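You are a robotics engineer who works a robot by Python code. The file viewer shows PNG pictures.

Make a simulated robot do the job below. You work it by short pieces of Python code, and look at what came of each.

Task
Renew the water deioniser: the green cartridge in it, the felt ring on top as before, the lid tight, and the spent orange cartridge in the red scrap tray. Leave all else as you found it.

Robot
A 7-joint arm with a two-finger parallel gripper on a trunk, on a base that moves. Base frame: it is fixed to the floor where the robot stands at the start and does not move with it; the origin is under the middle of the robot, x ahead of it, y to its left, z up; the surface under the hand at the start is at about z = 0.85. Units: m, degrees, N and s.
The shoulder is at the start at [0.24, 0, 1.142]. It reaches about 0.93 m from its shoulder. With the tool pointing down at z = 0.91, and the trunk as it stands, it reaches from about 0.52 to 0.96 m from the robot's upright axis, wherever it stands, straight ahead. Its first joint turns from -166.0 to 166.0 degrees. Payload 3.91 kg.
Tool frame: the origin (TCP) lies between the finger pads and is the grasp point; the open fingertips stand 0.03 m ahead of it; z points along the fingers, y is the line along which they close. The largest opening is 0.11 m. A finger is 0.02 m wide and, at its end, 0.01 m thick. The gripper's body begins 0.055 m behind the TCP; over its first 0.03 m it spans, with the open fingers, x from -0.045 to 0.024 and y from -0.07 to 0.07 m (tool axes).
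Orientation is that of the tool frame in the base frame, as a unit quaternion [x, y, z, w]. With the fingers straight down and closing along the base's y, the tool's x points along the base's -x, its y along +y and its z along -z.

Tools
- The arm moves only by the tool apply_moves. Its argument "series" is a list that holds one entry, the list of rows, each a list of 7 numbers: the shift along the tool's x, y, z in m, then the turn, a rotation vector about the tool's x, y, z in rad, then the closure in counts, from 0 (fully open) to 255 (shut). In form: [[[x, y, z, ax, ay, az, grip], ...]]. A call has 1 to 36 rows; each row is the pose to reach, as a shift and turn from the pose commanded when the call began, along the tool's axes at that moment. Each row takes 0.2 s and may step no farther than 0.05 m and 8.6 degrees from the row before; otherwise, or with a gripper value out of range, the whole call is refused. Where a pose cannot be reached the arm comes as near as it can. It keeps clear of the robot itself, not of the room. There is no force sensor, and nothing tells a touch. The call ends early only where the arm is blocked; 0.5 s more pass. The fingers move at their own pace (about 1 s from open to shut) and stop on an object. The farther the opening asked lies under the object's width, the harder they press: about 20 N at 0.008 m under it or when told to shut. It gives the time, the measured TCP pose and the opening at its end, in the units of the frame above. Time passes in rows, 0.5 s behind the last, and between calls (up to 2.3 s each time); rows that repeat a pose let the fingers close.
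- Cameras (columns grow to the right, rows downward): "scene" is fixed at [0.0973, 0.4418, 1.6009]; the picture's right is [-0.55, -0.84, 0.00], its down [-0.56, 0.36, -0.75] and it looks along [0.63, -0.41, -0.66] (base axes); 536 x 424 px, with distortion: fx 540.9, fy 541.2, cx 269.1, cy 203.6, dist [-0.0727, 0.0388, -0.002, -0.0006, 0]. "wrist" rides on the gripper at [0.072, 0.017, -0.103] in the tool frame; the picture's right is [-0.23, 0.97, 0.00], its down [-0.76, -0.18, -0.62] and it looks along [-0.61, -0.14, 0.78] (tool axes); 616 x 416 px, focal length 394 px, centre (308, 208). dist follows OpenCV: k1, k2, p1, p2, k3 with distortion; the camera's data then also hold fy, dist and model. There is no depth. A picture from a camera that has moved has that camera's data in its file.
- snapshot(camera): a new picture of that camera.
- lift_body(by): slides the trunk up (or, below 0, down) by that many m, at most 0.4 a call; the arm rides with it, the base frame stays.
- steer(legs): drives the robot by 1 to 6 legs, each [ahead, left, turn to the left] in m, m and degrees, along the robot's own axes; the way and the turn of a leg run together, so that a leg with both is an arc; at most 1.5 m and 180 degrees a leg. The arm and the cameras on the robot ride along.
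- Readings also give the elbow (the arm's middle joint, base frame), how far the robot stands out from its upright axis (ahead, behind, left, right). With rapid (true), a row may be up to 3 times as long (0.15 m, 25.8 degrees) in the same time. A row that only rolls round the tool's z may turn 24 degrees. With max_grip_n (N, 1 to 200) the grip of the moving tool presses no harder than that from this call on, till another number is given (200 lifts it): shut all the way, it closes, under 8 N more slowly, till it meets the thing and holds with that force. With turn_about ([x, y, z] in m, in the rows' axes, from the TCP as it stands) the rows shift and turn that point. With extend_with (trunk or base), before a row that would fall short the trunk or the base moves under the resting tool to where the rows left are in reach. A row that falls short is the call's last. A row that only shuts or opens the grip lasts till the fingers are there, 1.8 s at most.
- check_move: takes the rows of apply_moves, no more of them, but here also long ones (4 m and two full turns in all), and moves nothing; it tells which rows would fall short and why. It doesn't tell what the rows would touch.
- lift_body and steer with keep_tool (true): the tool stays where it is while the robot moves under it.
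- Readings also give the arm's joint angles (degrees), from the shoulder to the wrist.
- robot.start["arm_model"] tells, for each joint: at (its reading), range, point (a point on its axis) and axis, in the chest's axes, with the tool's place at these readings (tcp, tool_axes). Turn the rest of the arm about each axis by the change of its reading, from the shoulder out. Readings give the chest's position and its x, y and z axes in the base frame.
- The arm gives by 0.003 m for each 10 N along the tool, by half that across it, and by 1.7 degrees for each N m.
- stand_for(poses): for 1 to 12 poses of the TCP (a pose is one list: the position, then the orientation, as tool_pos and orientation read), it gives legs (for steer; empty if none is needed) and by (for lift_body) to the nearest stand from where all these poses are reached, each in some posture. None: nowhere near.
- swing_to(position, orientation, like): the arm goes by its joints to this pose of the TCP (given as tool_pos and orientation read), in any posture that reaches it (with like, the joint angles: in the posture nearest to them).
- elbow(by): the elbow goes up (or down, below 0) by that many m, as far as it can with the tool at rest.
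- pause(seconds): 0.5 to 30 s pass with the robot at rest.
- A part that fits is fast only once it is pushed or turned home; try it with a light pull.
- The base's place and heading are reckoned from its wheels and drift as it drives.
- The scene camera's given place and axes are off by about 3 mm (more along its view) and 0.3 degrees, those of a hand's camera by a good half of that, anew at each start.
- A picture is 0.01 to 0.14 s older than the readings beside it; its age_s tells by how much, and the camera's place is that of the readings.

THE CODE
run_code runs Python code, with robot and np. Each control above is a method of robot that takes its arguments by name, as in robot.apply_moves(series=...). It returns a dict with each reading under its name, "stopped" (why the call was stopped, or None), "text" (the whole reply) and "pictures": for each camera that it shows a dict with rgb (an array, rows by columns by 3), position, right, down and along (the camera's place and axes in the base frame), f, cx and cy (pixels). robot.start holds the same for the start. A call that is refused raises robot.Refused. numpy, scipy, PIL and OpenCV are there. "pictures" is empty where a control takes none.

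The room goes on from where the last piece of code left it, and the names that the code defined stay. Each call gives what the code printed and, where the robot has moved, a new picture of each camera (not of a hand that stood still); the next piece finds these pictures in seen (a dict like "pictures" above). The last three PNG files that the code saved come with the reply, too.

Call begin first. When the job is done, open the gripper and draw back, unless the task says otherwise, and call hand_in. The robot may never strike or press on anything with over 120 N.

Request:
begin()

```text
The code runs in /workdir/runs/start0.
t: 0.0
tool_pos: [0.5271, -0.1052, 1.1871]
orientation: [0.0, 1.0, 0.0, 0.0]
width: 0.1098
joint angles: [-51.4, 111.5, 55.6, 124.9, 51.9, 102.8, 95.3]
elbow: [0.4674, 0.2381, 1.2922]
trunk travel left (down, up): [-0.657, 0.026]
robot x, y, heading: [-0.0006, -0.0022, -0.1]
stands out: [0.572, 0.34, 0.34, 0.34]
chest position: [0.1406, -0.0013, 1.1415]
chest axes: [[1.0, 0.0, 0.0], [0.0, 1.0, 0.0], [0.0, 0.0, 1.0]]
at 0 s; pictures: scene, wrist
```

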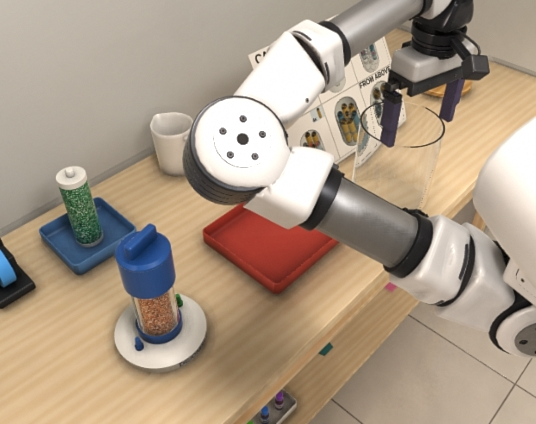

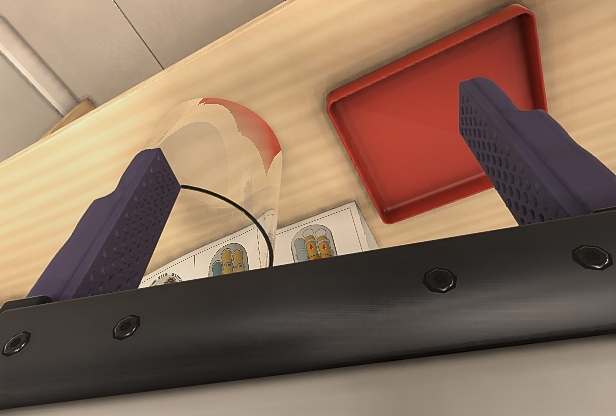

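```python
from PIL import Image
import cv2
s=robot.start
for k,v in s.items():
    if k!='pictures': print(k,v)
for k,p in s['pictures'].items():
    print(k,{a:b for a,b in p.items() if a!='rgb'})
def save(p,name,box=None,z=2):
    im=Image.fromarray(p['rgb'])
    if box: im=im.crop(box)
    im=im.resize((int(im.width*z),int(im.height*z)),Image.BICUBIC); im.save(name)
save(s['pictures']['scene'],'a.png',z=2.5)
save(s['pictures']['scene'],'b.png',(30,150,250,390),z=4)
save(s['pictures']['scene'],'c.png',(230,20,470,240),z=4)
```

```text
stopped None
text t: 0.0
tool_pos: [0.5271, -0.1052, 1.1871]
orientation: [0.0, 1.0, 0.0, 0.0]
width: 0.1098
joint angles: [-51.4, 111.5, 55.6, 124.9, 51.9, 102.8, 95.3]
elbow: [0.4674, 0.2381, 1.2922]
trunk travel left (down, up): [-0.657, 0.026]
robot x, y, heading: [-0.0006, -0.0022, -0.1]
stands out: [0.572, 0.34, 0.34, 0.34]
chest position: [0.1406, -0.0013, 1.1415]
chest axes: [[1.0, 0.0, 0.0], [0.0, 1.0, 0.0], [0.0, 0.0, 1.0]]
t 0.0
tool_pos [0.5271, -0.1052, 1.1871]
orientation [0.0, 1.0, 0.0, 0.0]
width 0.1098
joint angles [-51.4, 111.5, 55.6, 124.9, 51.9, 102.8, 95.3]
elbow [0.4674, 0.2381, 1.2922]
trunk travel left (down, up) [-0.657, 0.026]
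robot x, y, heading [-0.0006, -0.0022, -0.1]
stands out [0.572, 0.34, 0.34, 0.34]
chest position [0.1406, -0.0013, 1.1415]
chest axes [[1.0, 0.0, 0.0], [0.0, 1.0, 0.0], [0.0, 0.0, 1.0]]
arm_model {'at': [-51.35, 111.47, 55.62, 124.91, 51.95, 102.79, 95.31], 'range': [[-164.0, 164.0], [-66.0, 124.0], [-147.0, 147.0], [2.0, 147.0], [-164.0, 164.0], [-115.0, 115.0], [-172.0, 172.0]], 'point': [[0.1, 0.0, 0.1], [0.1, 0.0, 0.0], [0.1628, 0.0785, 0.0395], [0.3274, 0.2378, 0.1503], [0.365, 0.1333, 0.197], [0.3871, -0.1044, 0.2513], [0.3871, -0.1044, 0.1813]], 'axis': [[0.0, 0.0, -1.0], [0.781, -0.6246, 0.0], [0.5812, 0.7268, 0.3661], [0.6297, -0.1167, -0.768], [0.0901, -0.971, 0.2215], [0.9957, 0.0924, -0.0002], [-0.0002, -0.0001, -1.0]], 'slides': [False, False, False, False, False, False, False], 'tcp': [0.387, -0.1045, 0.0463], 'tool_axes': [[-1.0, 0.0002, 0.0002], [0.0002, 1.0, -0.0001], [-0.0002, -0.0001, -1.0]]}
scene {'position': array([0.0973, 0.4418, 1.6009]), 'right': array([-0.5462, -0.8377,  0.    ]), 'down': array([-0.5569,  0.3631, -0.747 ]), 'along': array([ 0.6258, -0.408 , -0.6648]), 'f': 540.9, 'cx': 269.1, 'cy': 203.6, 'fy': 541.2, 'dist': array([-0.0727,  0.0388, -0.002 , -0.0006,  0.    ]), 'model': 'radial', 'age_s': 0.128}
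wrist {'position': array([ 0.4533, -0.0861,  1.2925]), 'right': array([ 2.290e-01,  9.734e-01, -4.000e-04]), 'down': array([ 0.7612, -0.1788,  0.6235]), 'along': array([ 0.6068, -0.1431, -0.7818]), 'f': 394.1, 'cx': 308.0, 'cy': 208.0, 'age_s': 0.1}
at 0 s; pictures: a.png, b.png, c.png
```

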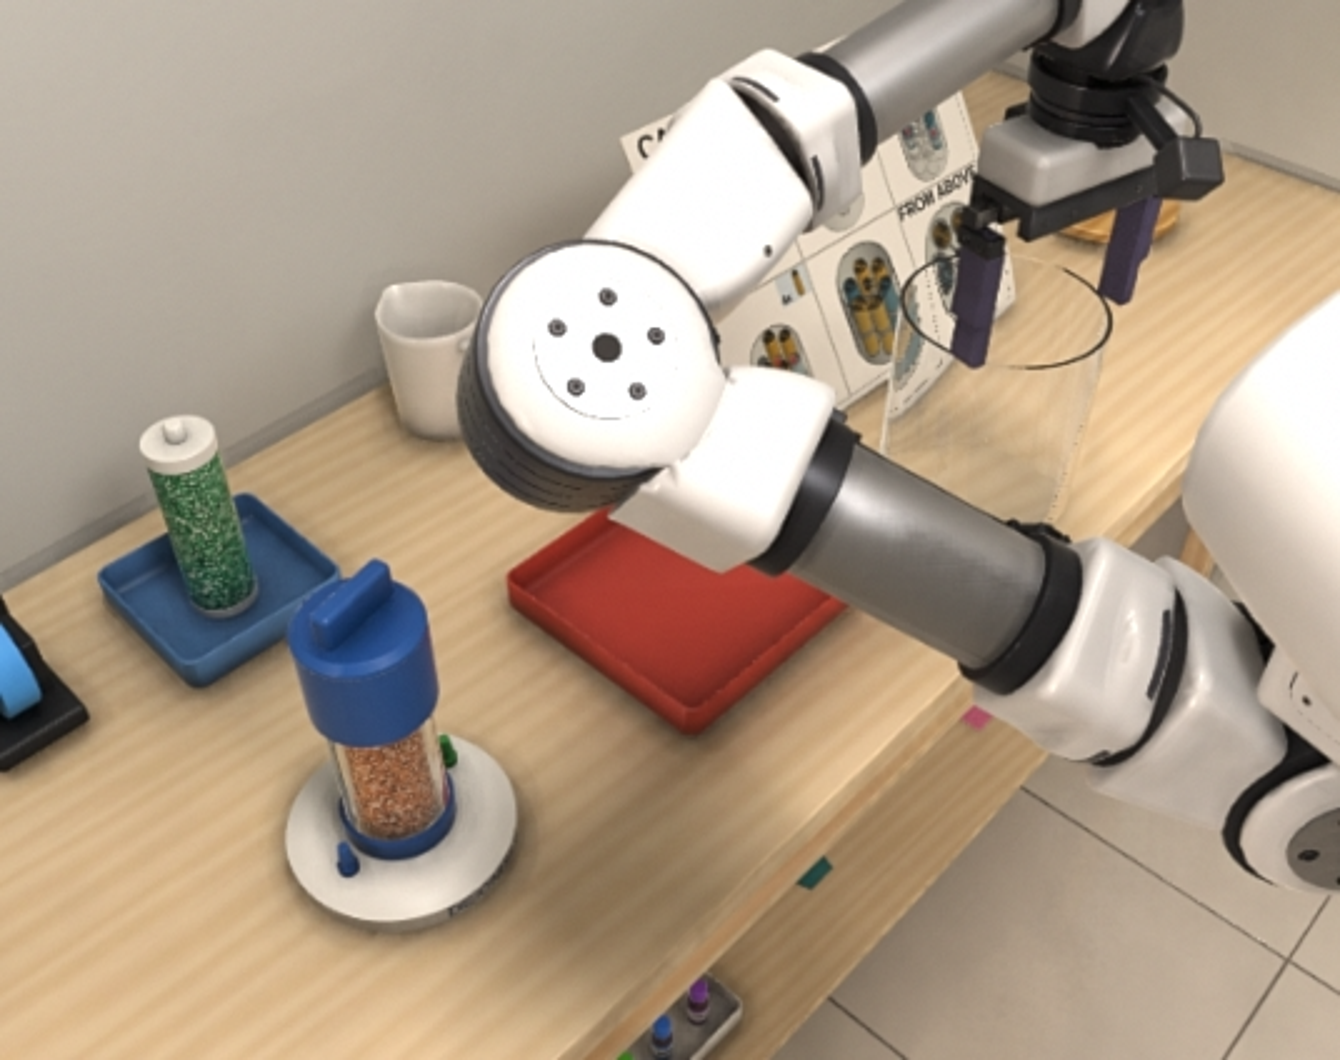

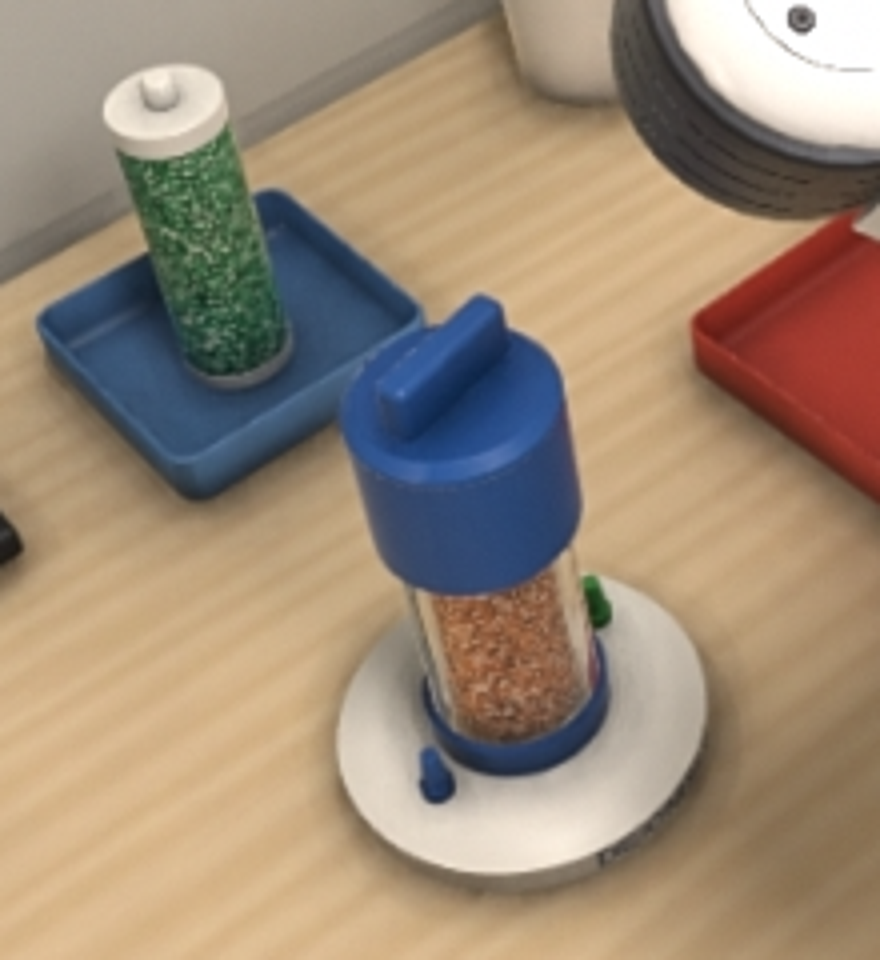

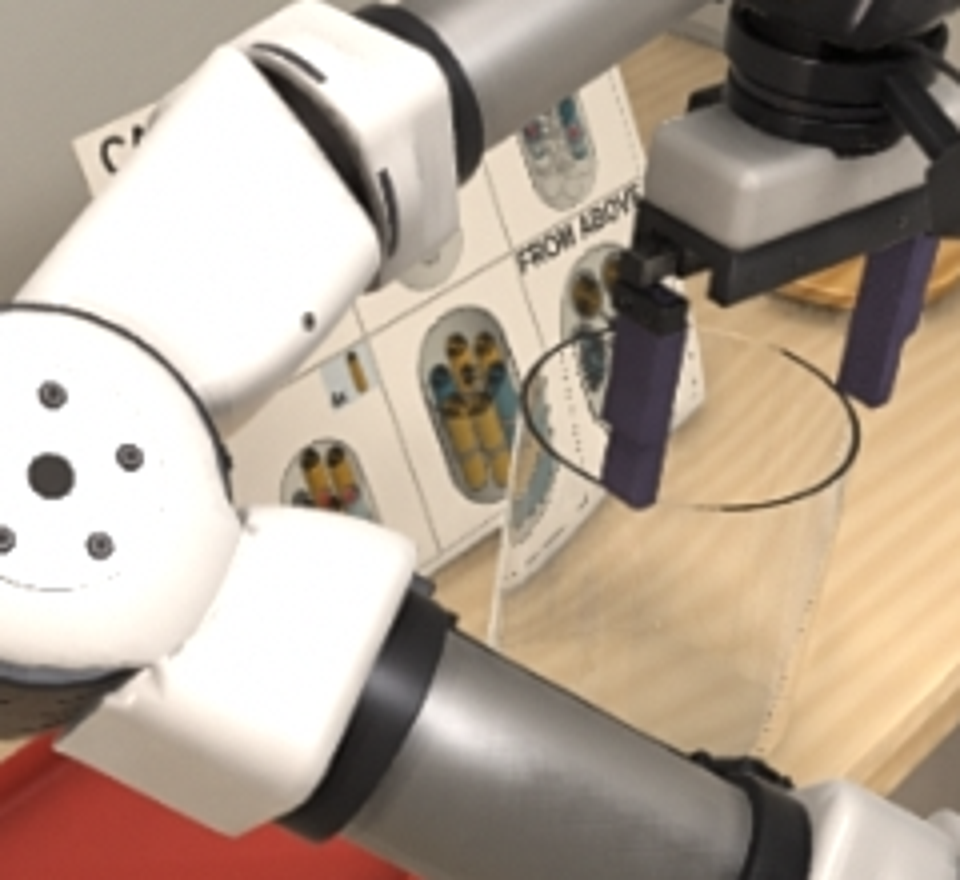

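```python
from scipy.spatial.transform import Rotation as R
np.set_printoptions(precision=4,suppress=True)
def ray(p,u,v):
    if 'dist' in p:
        K=np.array([[p['f'],0,p['cx']],[0,p.get('fy',p['f']),p['cy']],[0,0,1]])
        x,y=cv2.undistortPoints(np.array([[[u,v]]],float),K,np.array(p['dist'],float))[0,0]
    else: x,y=(u-p['cx'])/p['f'],(v-p['cy'])/p['f']
    d=np.array(p['right'])*x+np.array(p['down'])*y+np.array(p['along'])
    return np.array(p['position']),d/np.linalg.norm(d)
def onz(p,u,v,z):
    o,d=ray(p,u,v); return o+d*(z-o[2])/d[2]
def proj(p,P):
    P=np.atleast_2d(P)-np.array(p['position'])
    c=np.stack([P@p['right'],P@p['down'],P@p['along']],1)
    if 'dist' in p:
        K=np.array([[p['f'],0,p['cx']],[0,p.get('fy',p['f']),p['cy']],[0,0,1]])
        return cv2.projectPoints(c,np.zeros(3),np.zeros(3),K,np.array(p['dist'],float))[0][:,0]
    return np.stack([p['cx']+p['f']*c[:,0]/c[:,2],p['cy']+p['f']*c[:,1]/c[:,2]],1)
def tri(obs):
    A=np.zeros((3,3));b=np.zeros(3)
    for p,u,v in obs:
        o,d=ray(p,u,v);M=np.eye(3)-np.outer(d,d);A+=M;b+=M@o
    X=np.linalg.solve(A,b)
    return X,[proj(p,X)[0]-[u,v] for p,u,v in obs]
S0=s['pictures']['scene'];W0=s['pictures']['wrist']
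for n,(u,v,z) in dict(base=(160.5,330,.865),green=(89.5,238,.855),red1=(204,231,.87),red2=(277,285,.87),blue1=(40,231,.87),blue2=(79,267,.87),blue3=(137,229,.87),blue4=(98,198,.87),jug=(175,168,.85),edge1=(240,410,.85),edge2=(450,210,.85),wall1=(0,240,.85),wall2=(150,155,.85),tape=(35,287,.85)).items():
    print(n,onz(S0,u,v,z))
for z in (1.0,1.02,1.04,1.06,1.08): print(z,onz(S0,143,248,z),onz(S0,71,178,z),onz(S0,403,123,z))
for uv in [(326,95),(385,222),(522,3)]: print(onz(W0,*uv,.87))
```

```text
base [0.627  0.3078 0.865 ]
green [0.9059 0.3326 0.855 ]
red1 [0.7873 0.1416 0.87  ]
red2 [0.5992 0.0982 0.87  ]
blue1 [0.961  0.4103 0.87  ]
blue2 [0.8284 0.376  0.87  ]
blue3 [0.863  0.2482 0.87  ]
blue4 [0.993  0.2805 0.87  ]
jug [1.0215 0.0931 0.85  ]
edge1 [0.4442 0.2667 0.85  ]
edge2 [ 0.5818 -0.3228  0.85  ]
wall1 [1.0026 0.4841 0.85  ]
wall2 [1.0983 0.1206 0.85  ]
tape [0.8447 0.4577 0.85  ]
1.0 [0.6827 0.2913 1.    ] [0.9126 0.3312 1.    ] [ 0.72   -0.2871  1.    ]
1.02 [0.6632 0.2963 1.02  ] [0.8855 0.3349 1.02  ] [ 0.6993 -0.2629  1.02  ]
1.04 [0.6437 0.3013 1.04  ] [0.8584 0.3386 1.04  ] [ 0.6785 -0.2386  1.04  ]
1.06 [0.6243 0.3063 1.06  ] [0.8312 0.3423 1.06  ] [ 0.6578 -0.2143  1.06  ]
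1.08 [0.6048 0.3114 1.08  ] [0.8041 0.346  1.08  ] [ 0.6371 -0.1901  1.08  ]
[ 0.6288 -0.1069  0.87  ]
[ 0.8307 -0.0634  0.87  ]
[0.5813 0.0966 0.87  ]
at 0 s; pictures: none, as the robot has not moved
```

```python
class St: pass
C=St(); C.p=np.array(s['tool_pos']); C.R=R.from_quat(s['orientation']); C.g=0; C.last=s
RD=R.from_quat([0,1,0,0])
def down(yaw=0): return R.from_euler('z',yaw,degrees=True)*RD
def cnt(w): return int(round(np.clip(255*(1-w/0.11),0,255)))
def mkrows(wps,step=0.03,astep=7,p0=None,R0=None):
    p0=C.p if p0 is None else p0; R0=C.R if R0 is None else R0
    out=[];pp,RR=p0,R0
    for w in wps:
        p,Rr,g=w[:3]; p=np.array(p,float)
        rv=(RR.inv()*Rr).as_rotvec()
        n=max(1,int(np.ceil(np.linalg.norm(p-pp)/step-1e-6)),int(np.ceil(np.degrees(np.linalg.norm(rv))/astep-1e-6)))
        for i in range(1,n+1):
            out.append((pp+(p-pp)*i/n,RR*R.from_rotvec(rv*i/n),g))
        pp,RR=p,Rr
    return out
def rel(poses):
    return [list(map(float,C.R.inv().apply(p-C.p)))+list(map(float,(C.R.inv()*Rr).as_rotvec()))+[int(g)] for p,Rr,g in poses]
def show(r):
    e=(R.from_quat(r['orientation'])*RD.inv()).as_euler('zyx',degrees=True)
    print('t',r['t'],'pos',r['tool_pos'],'ypr',e.round(1),'w',r['width'],'q',r['joint angles'],'elb',r['elbow'],'stop',r['stopped'])
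def run(poses,quiet=False,**kw):
    for i in range(0,len(poses),36):
        ch=poses[i:i+36]
        r=robot.apply_moves(series=[rel(ch)],**kw); C.last=r
        C.p,C.R,C.g=ch[-1]
        if r['stopped']:
            print('STOPPED',r['text']); sync(r); break
    if not quiet: show(r)
    return r
def sync(r):
    C.p=np.array(r['tool_pos']);C.R=R.from_quat(r['orientation']);C.last=r
def go(p=None,Rr=None,g=None,step=0.03,astep=7,hold=0,**kw):
    p=C.p if p is None else np.array(p,float); Rr=C.R if Rr is None else Rr; g=C.g if g is None else g
    ps=mkrows([(p,Rr,g)],step,astep); ps+= [ps[-1]]*hold
    return run(ps,**kw)
def chk(wps):
    r=robot.check_move(series=[rel([(np.array(p,float),Rr,0) for p,Rr in wps])]); print(r['text'])
chk([([.53,-.1,1.25],down()),([.53,.2,1.25],down()),([.55,.3,1.2],down()),([.627,.308,1.05],down()),([.627,.308,1.25],down()),([.906,.333,1.2],down()),([.906,.333,.99],down())])
q=lambda y:list(down(y).as_quat())
print(robot.stand_for(poses=[[.627,.308,1.25]+q(0),[.627,.308,1.0]+q(0),[.906,.333,1.15]+q(0),[.906,.333,.98]+q(0),[.7,.03,.95]+q(0)])['text'])
```

```text
would fall short: row 6, 7 (row 6: joint 6, 7 at its end (1 is at the shoulder); short by 0.25 m and 0.0 degrees; no clear posture reaches the last pose from here; it does with the base 0.1 m ahead and 0.0 to the left; it does with the tool turned by [21.0, -21.0, 0.0] degrees about the base axes; with extend_with the robot looks for a place from which the rows are in reach)
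legs: [[0.15, 0.15, 0.0]]
by: 0.0
at 0 s; pictures: scene, wrist
```

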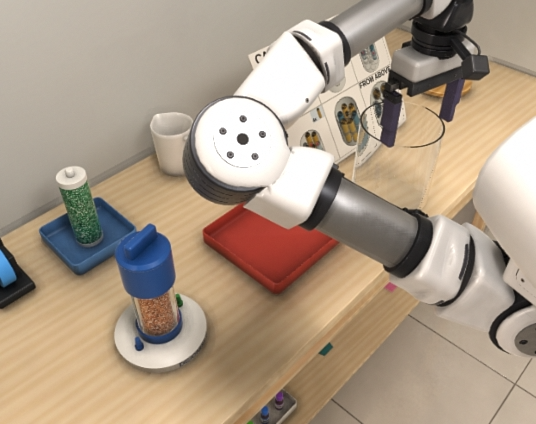

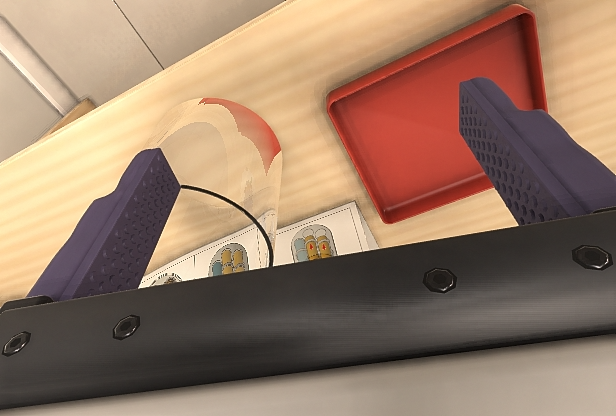

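```python
AM=s['arm_model']
def fk(qd,r=None):
    r=r or C.last
    Rt=np.eye(3);t=np.zeros(3);pts=[]
    for i in range(7):
        a=np.array(AM['axis'][i]);a/=np.linalg.norm(a);pt=np.array(AM['point'][i])
        pts.append(Rt@pt+t)
        Ri=R.from_rotvec(a*np.radians(qd[i]-AM['at'][i])).as_matrix()
        t=t+Rt@(pt-Ri@pt);Rt=Rt@Ri
    A=np.array(r['chest axes']).T;c=np.array(r['chest position'])
    return A@(Rt@np.array(AM['tcp'])+t)+c, R.from_matrix(A@Rt@np.array(AM['tool_axes']).T),[A@p+c for p in pts]
print(fk([0]*7))
go([.53,-.1,1.25],down())
r=go([.50,.27,1.25],down())
```

```text
(array([ 0.2404, -0.0014,  0.2165]), Rotation.from_matrix(array([[-1.    ,  0.    ,  0.0001],
                            [ 0.    ,  1.    ,  0.0001],
                            [-0.0001,  0.0001, -1.    ]])), [array([ 0.2406, -0.0013,  1.2415]), array([ 0.2406, -0.0013,  1.1415]), array([ 0.2406, -0.0013,  1.0335]), array([ 0.2758, -0.0013,  0.7815]), array([ 0.2406, -0.0013,  0.6663]), array([ 0.2405, -0.0013,  0.4215]), array([ 0.2405, -0.0013,  0.3515])])
t 1.1 pos [0.5318, -0.0996, 1.2512] ypr [-0.1  0.  -0. ] w 0.1098 q [-50.3, 115.1, 50.3, 116.3, 47.6, 109.3, 97.3] elb [0.4631, 0.2255, 1.3133] stop None
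t 4.3 pos [0.5002, 0.2718, 1.2508] ypr [-0.1  0.  -0.1] w 0.1098 q [-104.3, 110.1, 54.7, 105.9, 57.9, 115.4, 164.6] elb [0.1865, 0.3268, 1.2842] stop None
at 4 s; pictures: scene, wrist
```

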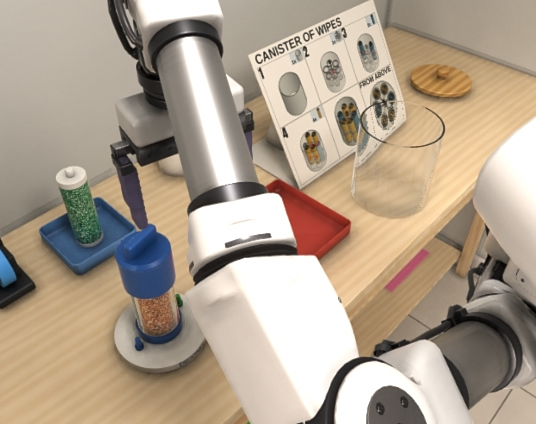

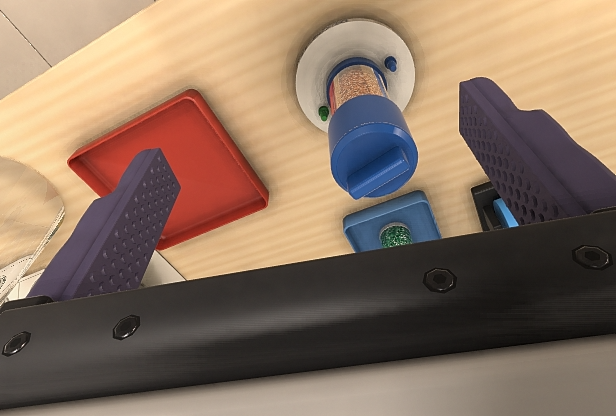

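```python
from scipy.optimize import least_squares
RG=np.array(AM['range'])
def ik(p,Rr,q0,w=1e-4,r=None):
    q0=np.clip(np.array(q0,float),RG[:,0]+.5,RG[:,1]-.5)
    def f(q):
        P,Q,_=fk(q,r); return np.r_[(P-p)*10,(Q*Rr.inv()).as_rotvec(),(q-q0)*w]
    o=least_squares(f,q0,bounds=(RG[:,0],RG[:,1])); return o.x,np.linalg.norm(o.fun[:6])
W1=r['pictures']['wrist'];S1=r['pictures']['scene']
for p in ([.58,.08,1.24],[.627,.308,1.05],[.627,.308,1.22],[.7,.03,.95]):
    for yaw in (0,45):
        qq,e=ik(np.array(p),down(yaw),[20,110,-55,100,-55,105,-60]); print(p,yaw,qq.round(0),round(e,4),fk(qq)[2][3])
save(W1,'a.png',(270,0,520,260),4)
save(S1,'b.png',(230,0,480,230),4)
```

```text
Traceback (most recent call last):
  File "code5", line 9, in <module>
    W1=r['pictures']['wrist'];S1=r['pictures']['scene']
       ~~~~~~~~~~~~~^^^^^^^^^
KeyError: 'wrist'
at 4 s; pictures: none, as the robot has not moved
```

```python
W1=seen['wrist'];S1=seen['scene']
for p in ([.58,.08,1.24],[.627,.308,1.05],[.627,.308,1.22],[.7,.03,.95]):
    for yaw in (0,45):
        qq,e=ik(np.array(p),down(yaw),[20,110,-55,100,-55,105,-60]); print(p,yaw,qq.round(0),round(e,4),fk(qq)[2][3])
save(W1,'a.png',(270,0,520,260),4)
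save(S1,'b.png',(230,0,480,230),4)
```

```text
[0.58, 0.08, 1.24] 0 [  47.  108.  -52.  112.  -56.  115. -101.] 0.0 [ 0.4906 -0.2264  1.2749]
[0.58, 0.08, 1.24] 45 [  47.  108.  -52.  112.  -56.  115. -146.] 0.0001 [ 0.4906 -0.2264  1.2749]
[0.627, 0.308, 1.05] 0 [ 13.  98. -80. 102. -80.  98. -90.] 0.0 [ 0.5947 -0.0479  1.1996]
[0.627, 0.308, 1.05] 45 [  13.   96.  -79.  102.  -81.  100. -134.] 0.0 [ 0.5965 -0.0462  1.1887]
[0.627, 0.308, 1.22] 0 [  9. 110. -68.  87. -69. 112. -93.] 0.0 [ 0.5751 -0.0185  1.2784]
[0.627, 0.308, 1.22] 45 [   7.  107.  -65.   87.  -72.  115. -137.] 0.0001 [ 0.5812 -0.0121  1.263 ]
[0.7, 0.03, 0.95] 0 [  52.   92.  -89.  112.  -88.   90. -120.] 0.0 [ 0.4893 -0.2639  1.1532]
[0.7, 0.03, 0.95] 45 [  52.   91.  -89.  112.  -88.   90. -165.] 0.0001 [ 0.4894 -0.2639  1.1508]
at 4 s; pictures: a.png, b.png
```

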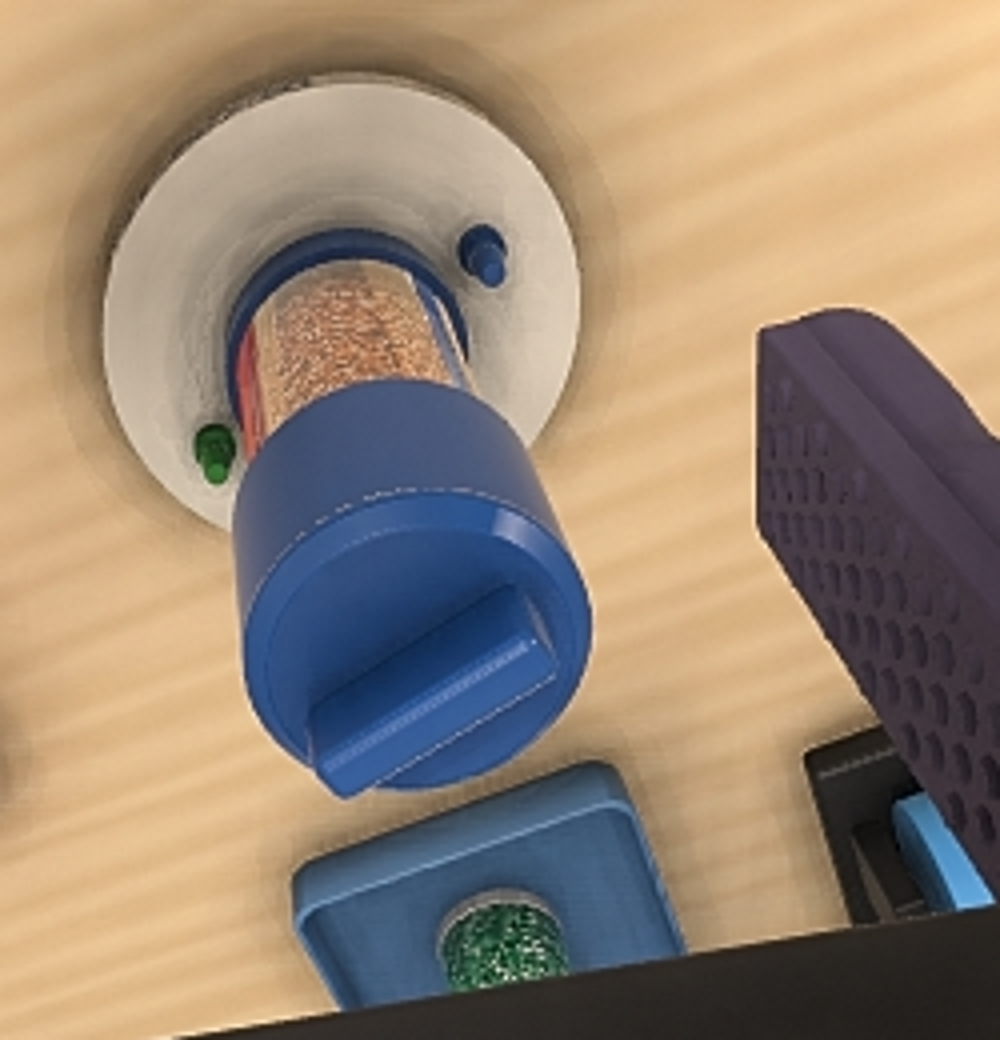

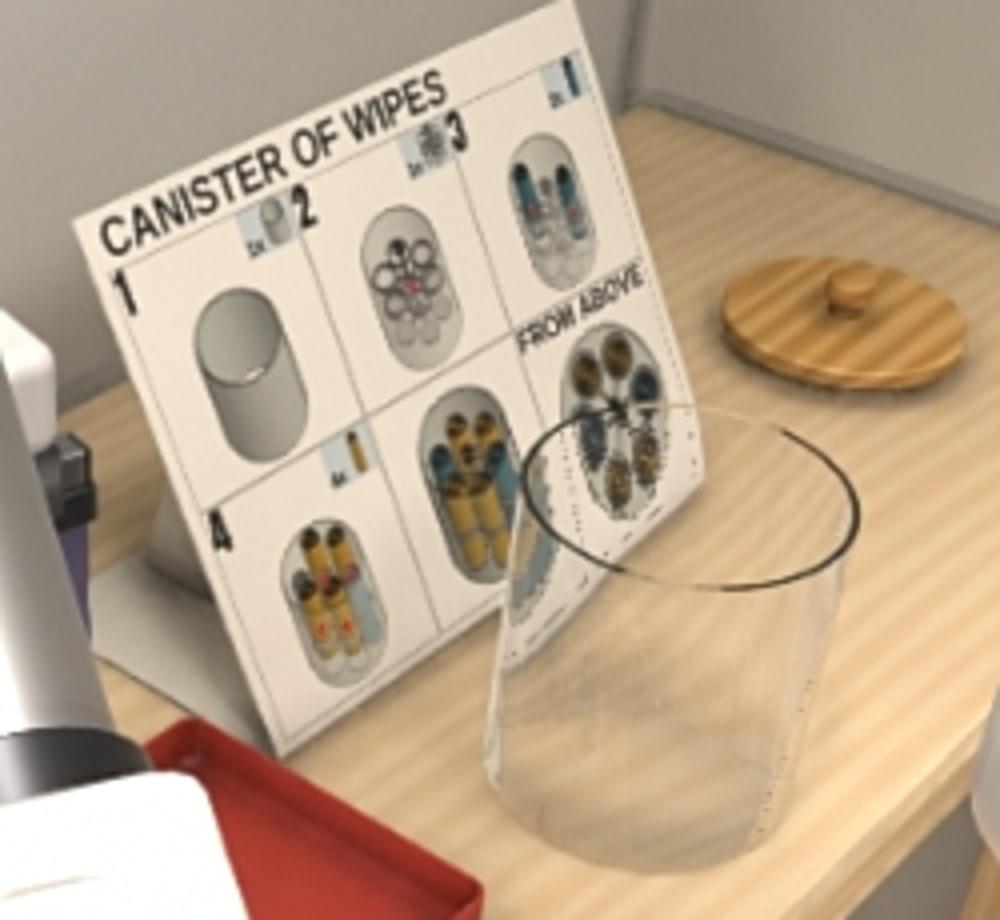

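```python
go([.60,.10,1.25],down())
qq,e=ik(np.array([.60,.10,1.25]),down(0),[45,110,-55,105,-55,110,-100]);print(qq,e)
try:
    r=robot.swing_to(position=[.60,.10,1.25],orientation=[0,1,0,0],like=[float(x) for x in qq]); print(r['text']); C.last=r
except robot.Refused as ex: print('refused',ex)
```

```text
t 6.1 pos [0.599, 0.102, 1.2517] ypr [0.  0.  0.1] w 0.1098 q [-77.5, 114.9, 57.4, 106.2, 54.7, 110.7, 137.3] elb [0.3382, 0.3062, 1.3117] stop None
[  43.9658  111.9756  -55.69    106.4394  -56.5012  113.2874 -103.5701] 2.78782131438277e-06
refused it found no way there; nothing moved
at 6 s; pictures: scene, wrist
```

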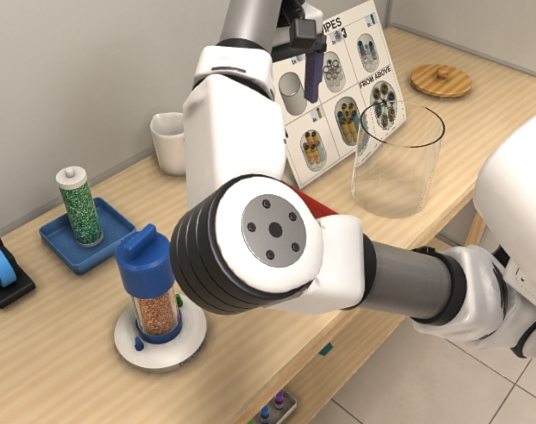

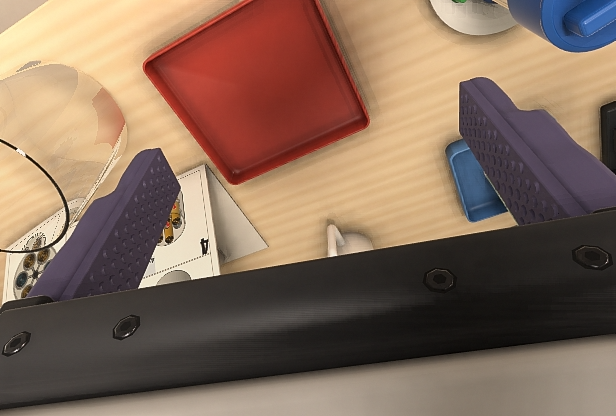

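```python
qa=np.array(C.last['joint angles']);qm=np.array([-16,121,0,22,0,100,16.]);qb=np.array([44,112,-55.7,106.4,-56.5,113.3,-103.6])
for A,B in((qa,qm),(qm,qb)):
    for t in np.linspace(0,1,6):
        P,Q,pts=fk(A+(B-A)*t);print(P,Q.apply([0,0,1]),pts[3],pts[5])
```

```text
[0.6001 0.1009 1.2512] [-0.0015  0.001  -1.    ] [0.3385 0.3033 1.3104] [0.6005 0.1008 1.4562]
[0.6139 0.0167 1.3755] [ 0.0792 -0.3841 -0.9199] [0.3946 0.2717 1.3221] [0.5977 0.0955 1.5641]
[ 0.5831 -0.0338  1.5037] [-0.0402 -0.7382 -0.6734] [0.4413 0.2311 1.3328] [0.5914 0.1176 1.6417]
[ 0.5397 -0.0273  1.6162] [-0.3449 -0.8894 -0.3   ] [0.4778 0.184  1.3422] [0.6104 0.155  1.6776]
[0.5278 0.0297 1.6922] [-0.6887 -0.7165  0.1113] [0.5039 0.1326 1.3504] [0.6689 0.1766 1.6693]
[0.5797 0.0959 1.7166] [-0.8565 -0.2456  0.4539] [0.5198 0.0788 1.3572] [0.7552 0.1463 1.6235]
[0.5797 0.0959 1.7166] [-0.8565 -0.2456  0.4539] [0.5198 0.0788 1.3572] [0.7552 0.1463 1.6235]
[0.5049 0.125  1.6879] [-0.9648  0.2382  0.1115] [0.5368 0.0263 1.3474] [0.7027 0.0763 1.6649]
[0.4874 0.1769 1.6096] [-0.7703  0.5628 -0.2999] [ 0.5441 -0.0304  1.3362] [0.6454 0.0616 1.6711]
[0.52   0.2022 1.4973] [-0.4376  0.5958 -0.6734] [ 0.5404 -0.0897  1.3236] [0.6098 0.0802 1.6354]
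[0.5697 0.1752 1.3713] [-0.1481  0.3633 -0.9198] [ 0.5245 -0.1495  1.3098] [0.6002 0.1007 1.5598]
[0.6002 0.0997 1.2501] [-0.     -0.0002 -1.    ] [ 0.4956 -0.2071  1.2948] [0.6003 0.0999 1.4551]
at 6 s; pictures: none, as the robot has not moved
```

```python
Rt=R.from_euler('y',-65,degrees=True)*down(0)
print(Rt.apply([0,0,1]))
chk([([.68,.10,1.33],Rt)])
r=go([.68,.10,1.33],Rt)
```

```text
[ 0.9063  0.     -0.4226]
every row is in reach
t 8.4 pos [0.6815, 0.0999, 1.3302] ypr [  0.6 -65.1   0.5] w 0.1098 q [-85.9, 102.7, 45.4, 126.5, 101.1, 72.9, 128.8] elb [0.2915, 0.3423, 1.2464] stop None
at 8 s; pictures: scene, wrist
```

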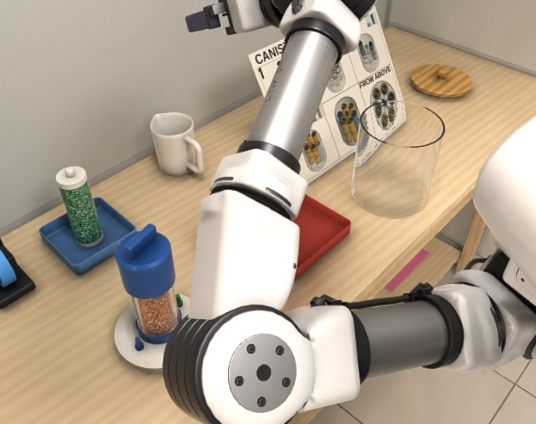

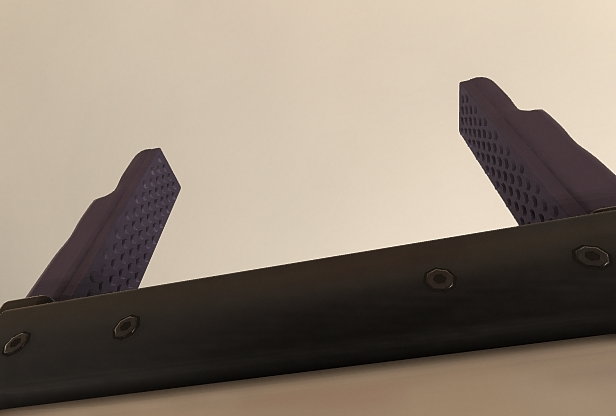

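```python
qa=np.array(C.last['joint angles'])
path=[qa,np.array([-50,100,30,85,65,45,80.]),np.array([-16,95,0,65,0,20,16.]),np.array([15,100,-30,80,-55,55,-45.]),qb]
for A,B in zip(path[:-1],path[1:]):
    for t in np.linspace(0,1,4):
        P,Q,pts=fk(A+(B-A)*t);print(P,Q.apply([0,0,1]),pts[3],pts[5])
    print()
```

```text
[0.6804 0.0979 1.3307] [ 0.9072  0.0022 -0.4206] [0.2904 0.3419 1.2451] [0.4945 0.0975 1.417 ]
[0.7086 0.0339 1.4165] [ 0.8732 -0.3823 -0.3022] [0.3586 0.3259 1.2418] [0.5297 0.1123 1.4784]
[ 0.7188 -0.0086  1.5127] [ 0.7261 -0.6852 -0.0576] [0.4222 0.2965 1.2382] [0.57   0.1319 1.5245]
[ 0.7293 -0.0162  1.604 ] [ 0.5207 -0.8111  0.2665] [0.4787 0.255  1.2344] [0.6226 0.1501 1.5493]

[ 0.7293 -0.0162  1.604 ] [ 0.5207 -0.8111  0.2665] [0.4787 0.255  1.2344] [0.6226 0.1501 1.5493]
[ 0.6728 -0.0016  1.6938] [ 0.147  -0.7582  0.6353] [0.5226 0.209  1.2268] [0.6427 0.1538 1.5635]
[0.6669 0.0688 1.7444] [-0.064  -0.4177  0.9063] [0.5576 0.1557 1.2181] [0.6799 0.1544 1.5585]
[0.7329 0.1399 1.7395] [0.     0.0001 1.    ] [0.5825 0.0968 1.2083] [0.7328 0.1399 1.5345]

[0.7329 0.1399 1.7395] [0.     0.0001 1.    ] [0.5825 0.0968 1.2083] [0.7328 0.1399 1.5345]
[0.6392 0.1696 1.7399] [-0.3149  0.3016  0.8999] [0.5919 0.0398 1.2181] [0.7038 0.1078 1.5553]
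[0.6033 0.2361 1.6825] [-0.3783  0.7073  0.5971] [ 0.5919 -0.0177  1.2268] [0.6809 0.0912 1.5601]
[0.639  0.2826 1.5808] [-0.149   0.9762  0.1577] [ 0.5826 -0.0745  1.2344] [0.6696 0.0825 1.5485]

[0.639  0.2826 1.5808] [-0.149   0.9762  0.1577] [ 0.5826 -0.0745  1.2344] [0.6696 0.0825 1.5485]
[0.6135 0.2775 1.4568] [-0.0835  0.9132 -0.3988] [ 0.5613 -0.1242  1.2557] [0.6307 0.0903 1.5386]
[0.6108 0.2121 1.3345] [ 0.011   0.5489 -0.8358] [ 0.5319 -0.1688  1.2759] [0.6086 0.0997 1.5059]
[0.6003 0.0998 1.2504] [-0.0001 -0.0003 -1.    ] [ 0.4957 -0.207   1.2951] [0.6004 0.1    1.4554]
at 8 s; pictures: none, as the robot has not moved
```

```python
def swingq(qq):
    P,Q,_=fk(qq)
    r=robot.swing_to(position=[float(x) for x in P],orientation=[float(x) for x in Q.as_quat()],like=[float(x) for x in qq]); show(r); sync(r); return r
for qq in path[1:]:
    try:
        r=swingq(qq)
        if r['stopped']: break
    except robot.Refused as ex: print('refused',ex); break
```

```text
t 10.3 pos [0.7289, -0.0169, 1.6038] ypr [   7.2  -31.6 -108.4] w 0.1098 q [-49.6, 99.9, 29.7, 84.9, 65.9, 45.2, 79.5] elb [0.4793, 0.2544, 1.2342] stop None
t 12.4 pos [0.7326, 0.1399, 1.7395] ypr [148.3   0.2 179.8] w 0.1098 q [-14.9, 95.2, -1.3, 64.6, 3.0, 20.3, 14.1] elb [0.582, 0.0935, 1.2067] stop None
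t 14.2 pos [0.6395, 0.2835, 1.5783] ypr [-61.7   8.6  99.2] w 0.1098 q [15.3, 99.7, -30.4, 80.4, -54.5, 54.8, -45.5] elb [0.5834, -0.076, 1.2331] stop None
t 16.2 pos [0.599, 0.1005, 1.2513] ypr [ 0.1  0.2 -0.1] w 0.1098 q [45.3, 113.6, -56.5, 106.3, -55.3, 112.0, -104.9] elb [0.4883, -0.2057, 1.3058] stop None
at 16 s; pictures: scene, wrist
```

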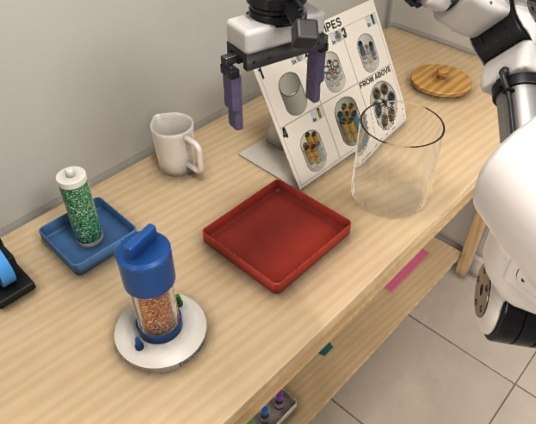

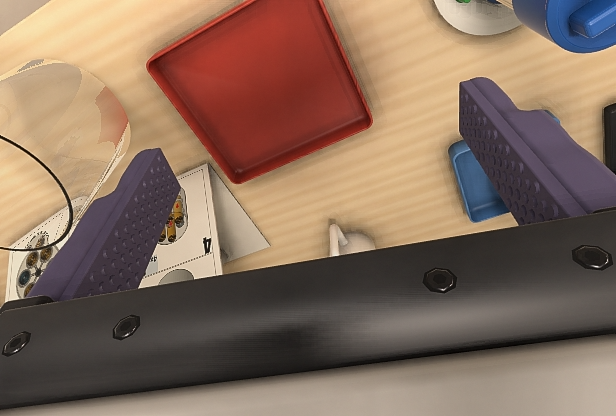

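```python
SREF=seen['scene']; W2=seen['wrist']
r=robot.steer(legs=[[0.06,0.0,18]]); print(r['text']); sync(r)
chk([([.7,.3,1.2],down(20)),([.906,.333,1.12],down(20)),([.906,.333,.98],down(20)),([.906,.333,.93],down(20))])
```

```text
t: 17.7
tool_pos: [0.5968, 0.2902, 1.2526]
orientation: [-0.157, 0.988, -0.001, 0.0]
width: 0.1098
joint angles: [45.3, 113.6, -56.5, 106.4, -55.3, 112.0, -104.7]
elbow: [0.5891, -0.0381, 1.3035]
trunk travel left (down, up): [-0.657, 0.026]
robot x, y, heading: [0.0617, 0.0076, 18.3]
stands out: [0.643, 0.34, 0.34, 0.34]
chest position: [0.1918, 0.0517, 1.1421]
chest axes: [[0.9504, 0.3111, 0.0005], [-0.3111, 0.9504, 0.0003], [-0.0004, -0.0005, 1.0]]
every row is in reach
at 18 s; pictures: scene, wrist
```

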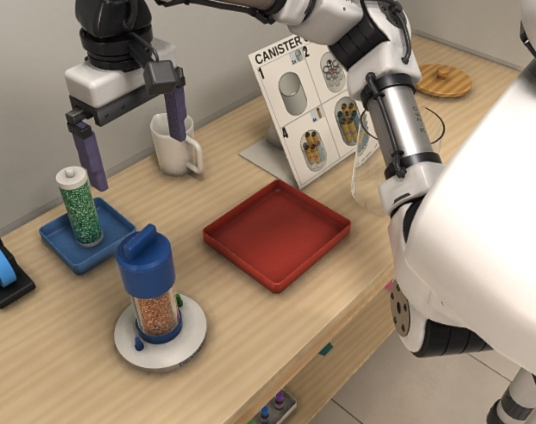

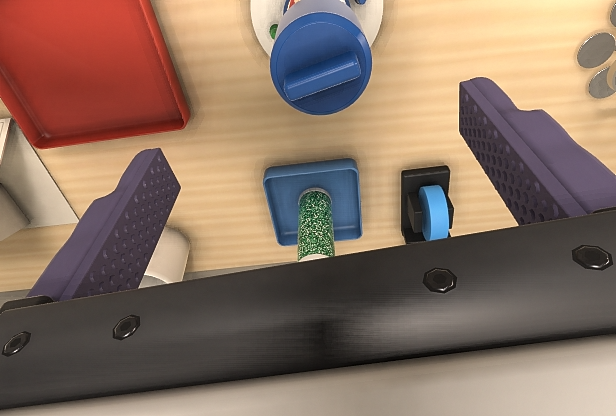

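```python
def snap(c='wrist'):
    r=robot.snapshot(camera=c); p=r['pictures'][c]; p['tool_pos']=r.get('tool_pos',C.last['tool_pos']); p['orientation']=r.get('orientation',C.last['orientation']); return p
W3=seen['wrist']
print(tri([(W1,270+430/4,715/4),(W3,322,78),(SREF,30+440/4,150+348/4)]))
V=[]
for yaw in (50,-40,-130,-220):
    c=np.array([.627,.308,1.15])+R.from_euler('z',yaw,degrees=True).apply([-.04,0,0])
    go(c,down(yaw),astep=8,hold=2); V.append(snap())
def mont(ps,name,box=None,z=1,cols=2):
    ims=[]
    for i,p in enumerate(ps):
        im=Image.fromarray(p['rgb'] if isinstance(p,dict) else p)
        b=box[i] if isinstance(box,list) else box
        if b: im=im.crop(b)
        ims.append(im.resize((int(im.width*z),int(im.height*z)),Image.BICUBIC))
    w,h=ims[0].size; M=Image.new('RGB',(w*min(cols,len(ims)),h*((len(ims)+cols-1)//cols)))
    for i,im in enumerate(ims): M.paste(im,(w*(i%cols),h*(i//cols)))
    M.save(name)
mont(V,'a.png',(160,0,460,260),2.5)
```

```text
(array([0.6244, 0.3037, 1.0789]), [array([1.8488, 0.9212]), array([1.9887, 1.8472]), array([2.5915, 0.5439])])
t 19.2 pos [0.6013, 0.2777, 1.1483] ypr [50.1  0.  -0.3] w 0.1098 q [50.1, 106.6, -64.7, 118.9, -62.6, 103.0, -136.3] elb [0.5926, -0.0668, 1.2591] stop None
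t 22.0 pos [0.5946, 0.3333, 1.1505] ypr [-40.    0.1  -0.1] w 0.1098 q [42.6, 112.5, -70.0, 114.0, -61.0, 97.7, -44.4] elb [0.6018, -0.0193, 1.2895] stop None
t 25.0 pos [0.6543, 0.3401, 1.1486] ypr [-129.8    0.4    0.1] w 0.1098 q [40.9, 112.7, -74.5, 104.6, -63.6, 98.1, 36.8] elb [0.6033, -0.0103, 1.2899] stop None
t 27.8 pos [0.658, 0.2817, 1.1485] ypr [140.1   0.3   0.2] w 0.1098 q [51.2, 113.0, -72.8, 110.2, -62.2, 96.7, 122.3] elb [0.5802, -0.065, 1.293] stop None
at 28 s; pictures: scene, wrist, a.png
```

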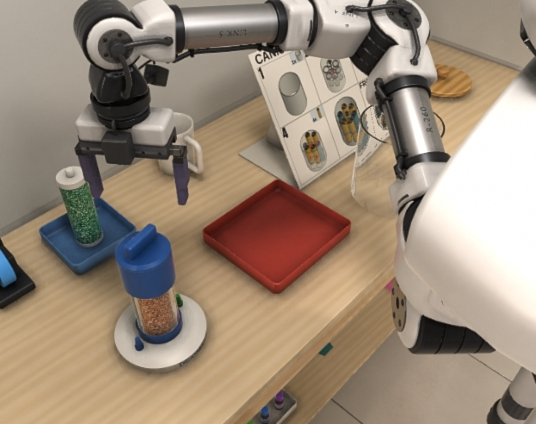

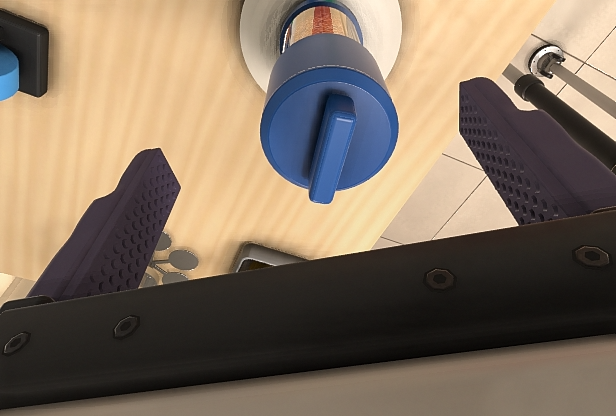

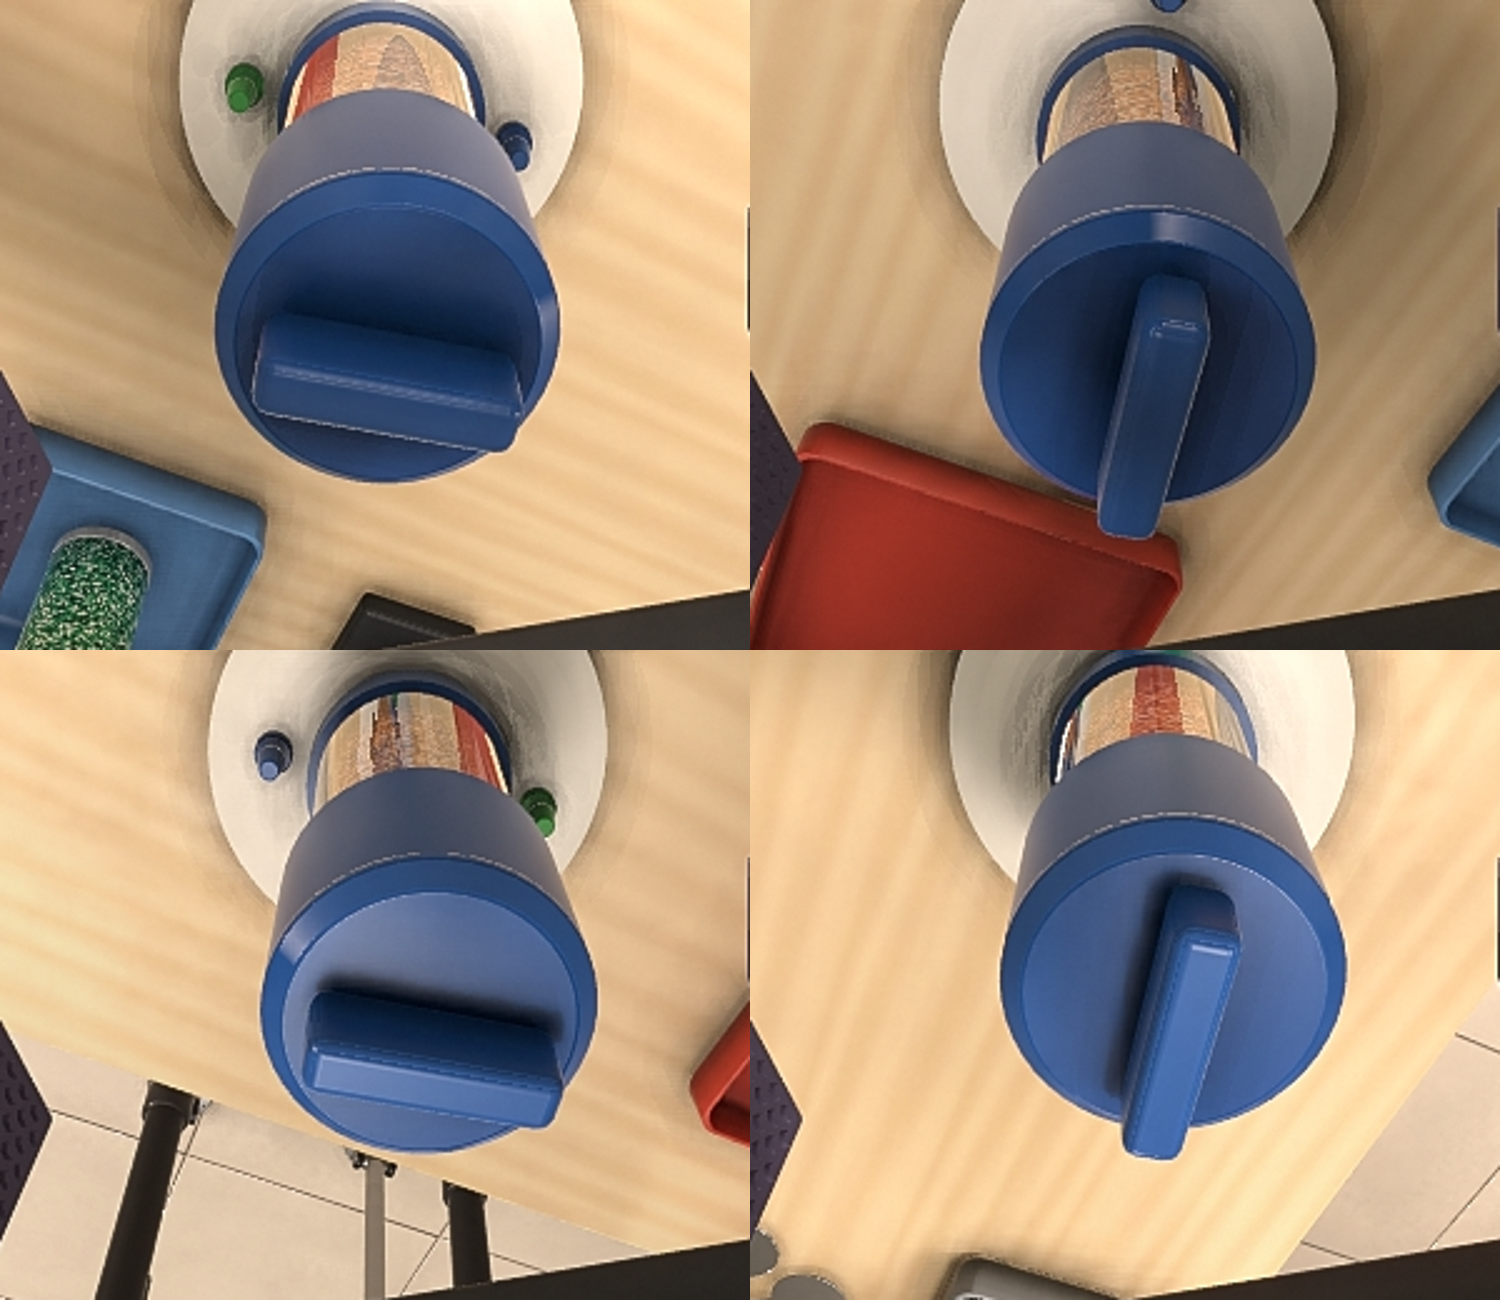

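```python
from scipy.ndimage import map_coordinates, gaussian_filter
def circ(c,r,n=120,a0=0,a1=360):
    a=np.radians(np.linspace(a0,a1,n,endpoint=False)); return np.array(c)+r*np.stack([np.cos(a),np.sin(a),0*a],1)
def cres(x,obs):
    out=[]
    for p,pts in obs:
        for u,v in pts:
            P=onz(p,u,v,x[2]); out.append(np.hypot(*(P[:2]-x[:2]))-x[3])
    return np.array(out)
def cfit(obs,x0,fix={}):
    x0=np.array(x0,float);free=[i for i in range(4) if i not in fix]
    for i in fix: x0[i]=fix[i]
    def f(y):
        x=x0.copy();x[free]=y;return cres(x,obs)
    o=least_squares(f,x0[free],loss='soft_l1',f_scale=3e-4);x0[free]=o.x
    return x0,np.sqrt(np.mean(o.fun**2))
def edges(p,x,a0=0,a1=360,n=72,rng=2.5):
    im=gaussian_filter(p['rgb'].astype(float),(0.6,0.6,0))
    A=proj(p,circ(x[:3],x[3],n,a0,a1));B=proj(p,circ(x[:3],x[3],n,a0+.5,a1+.5))
    T=B-A;T/=np.linalg.norm(T,axis=1)[:,None];N=np.stack([T[:,1],-T[:,0]],1)
    ts=np.arange(-rng,rng+.01,.1);out=[]
    for a,nn,tt in zip(A,N,T):
        if not(3<a[0]<im.shape[1]-4 and 3<a[1]<im.shape[0]-4): continue
        g=0
        for k in(-1,0,1):
            Q=a+k*tt+ts[:,None]*nn
            f=lambda Q:np.stack([map_coordinates(im[...,c],[Q[:,1],Q[:,0]],order=1) for c in range(3)],1)
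            g=g+f(Q+.5*nn)-f(Q-.5*nn)
        g=np.linalg.norm(g,axis=1);i=g.argmax()
        if 0<i<len(ts)-1: out.append(a+ts[i]*nn)
    return out
def over(p,curves,box=None,z=3,pts=()):
    im=p['rgb'];box=box or (0,0,im.shape[1],im.shape[0])
    I=np.array(Image.fromarray(im).crop(box).resize((int((box[2]-box[0])*z),int((box[3]-box[1])*z)),Image.BICUBIC))
    cols=[(255,0,0),(0,255,0),(255,255,0),(255,0,255),(0,255,255),(255,255,255)]
    for i,c in enumerate(curves):
        for u,v in proj(p,c): cv2.circle(I,(int(round((u+.5-box[0])*z-.5)),int(round((v+.5-box[1])*z-.5))),1,cols[i%6],-1)
    for u,v in pts: cv2.circle(I,(int(round((u+.5-box[0])*z-.5)),int(round((v+.5-box[1])*z-.5))),2,(0,0,0),-1)
    return I
def mp(pts,box,z,off=(0,0)): return [((u-off[0]+.5)/z-.5+box[0],(v-off[1]+.5)/z-.5+box[1]) for u,v in pts]
bx=(160,0)
obs=[(V[0],mp([(216,325),(560,320),(385,168),(385,483)],bx,2.5)),(V[1],mp([(980,360),(1315,355),(1150,206),(1190,497)],bx,2.5,(750,0))),(V[2],mp([(261,1005),(597,1000),(430,853),(425,1153)],bx,2.5,(0,650))),(V[3],mp([(1000,970),(1346,970),(1175,813),(1215,1121)],bx,2.5,(750,650)))]
x,e=cfit(obs,[.627,.308,1.05,.035]);print(x,e)
obs=[(v,edges(v,x)) for v in V]; xl,e=cfit(obs,x);print(xl,e)
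for o in obs: print(cfit([o],xl,{2:xl[2]}))
obs=[(V[0],mp([(179,80),(583,70),(215,205),(545,205)],bx,2.5)),(V[1],mp([(940,100),(1337,100),(1000,245),(1297,220)],bx,2.5,(750,0))),(V[2],mp([(208,750),(607,740),(270,897),(570,860)],bx,2.5,(0,650))),(V[3],mp([(949,720),(1355,715),(1005,865),(1325,825)],bx,2.5,(750,650)))]
x,e=cfit(obs,[.627,.308,.87,.07]);print(x,e)
obs=[(v,edges(v,x)) for v in V]; xb,e=cfit(obs,x);print(xb,e)
cs=[circ(xl[:3],xl[3]),circ(xb[:3],xb[3])]
mont([over(v,cs,(160,0,460,260),2.5) for v in V],'a.png')
Image.fromarray(over(SREF,cs,(90,200,230,390),5)).save('b.png')
```

```text
[0.6271 0.3025 1.0488 0.0398] 0.0006502816571050506
[0.6271 0.3024 1.0496 0.0397] 0.0006651187648944101
(array([0.6276, 0.3024, 1.0496, 0.0396]), np.float64(0.00010603216841166676))
(array([0.6271, 0.3023, 1.0496, 0.0397]), np.float64(0.0004500120275183932))
(array([0.6265, 0.3037, 1.0496, 0.0396]), np.float64(0.00039729740201041526))
(array([0.6268, 0.3015, 1.0496, 0.0394]), np.float64(0.0002652512849985417))
[0.6267 0.3031 0.8586 0.0765] 0.0011865829078102214
[0.6263 0.3029 0.8594 0.0764] 0.0012587204004684274
at 28 s; pictures: a.png, b.png
```

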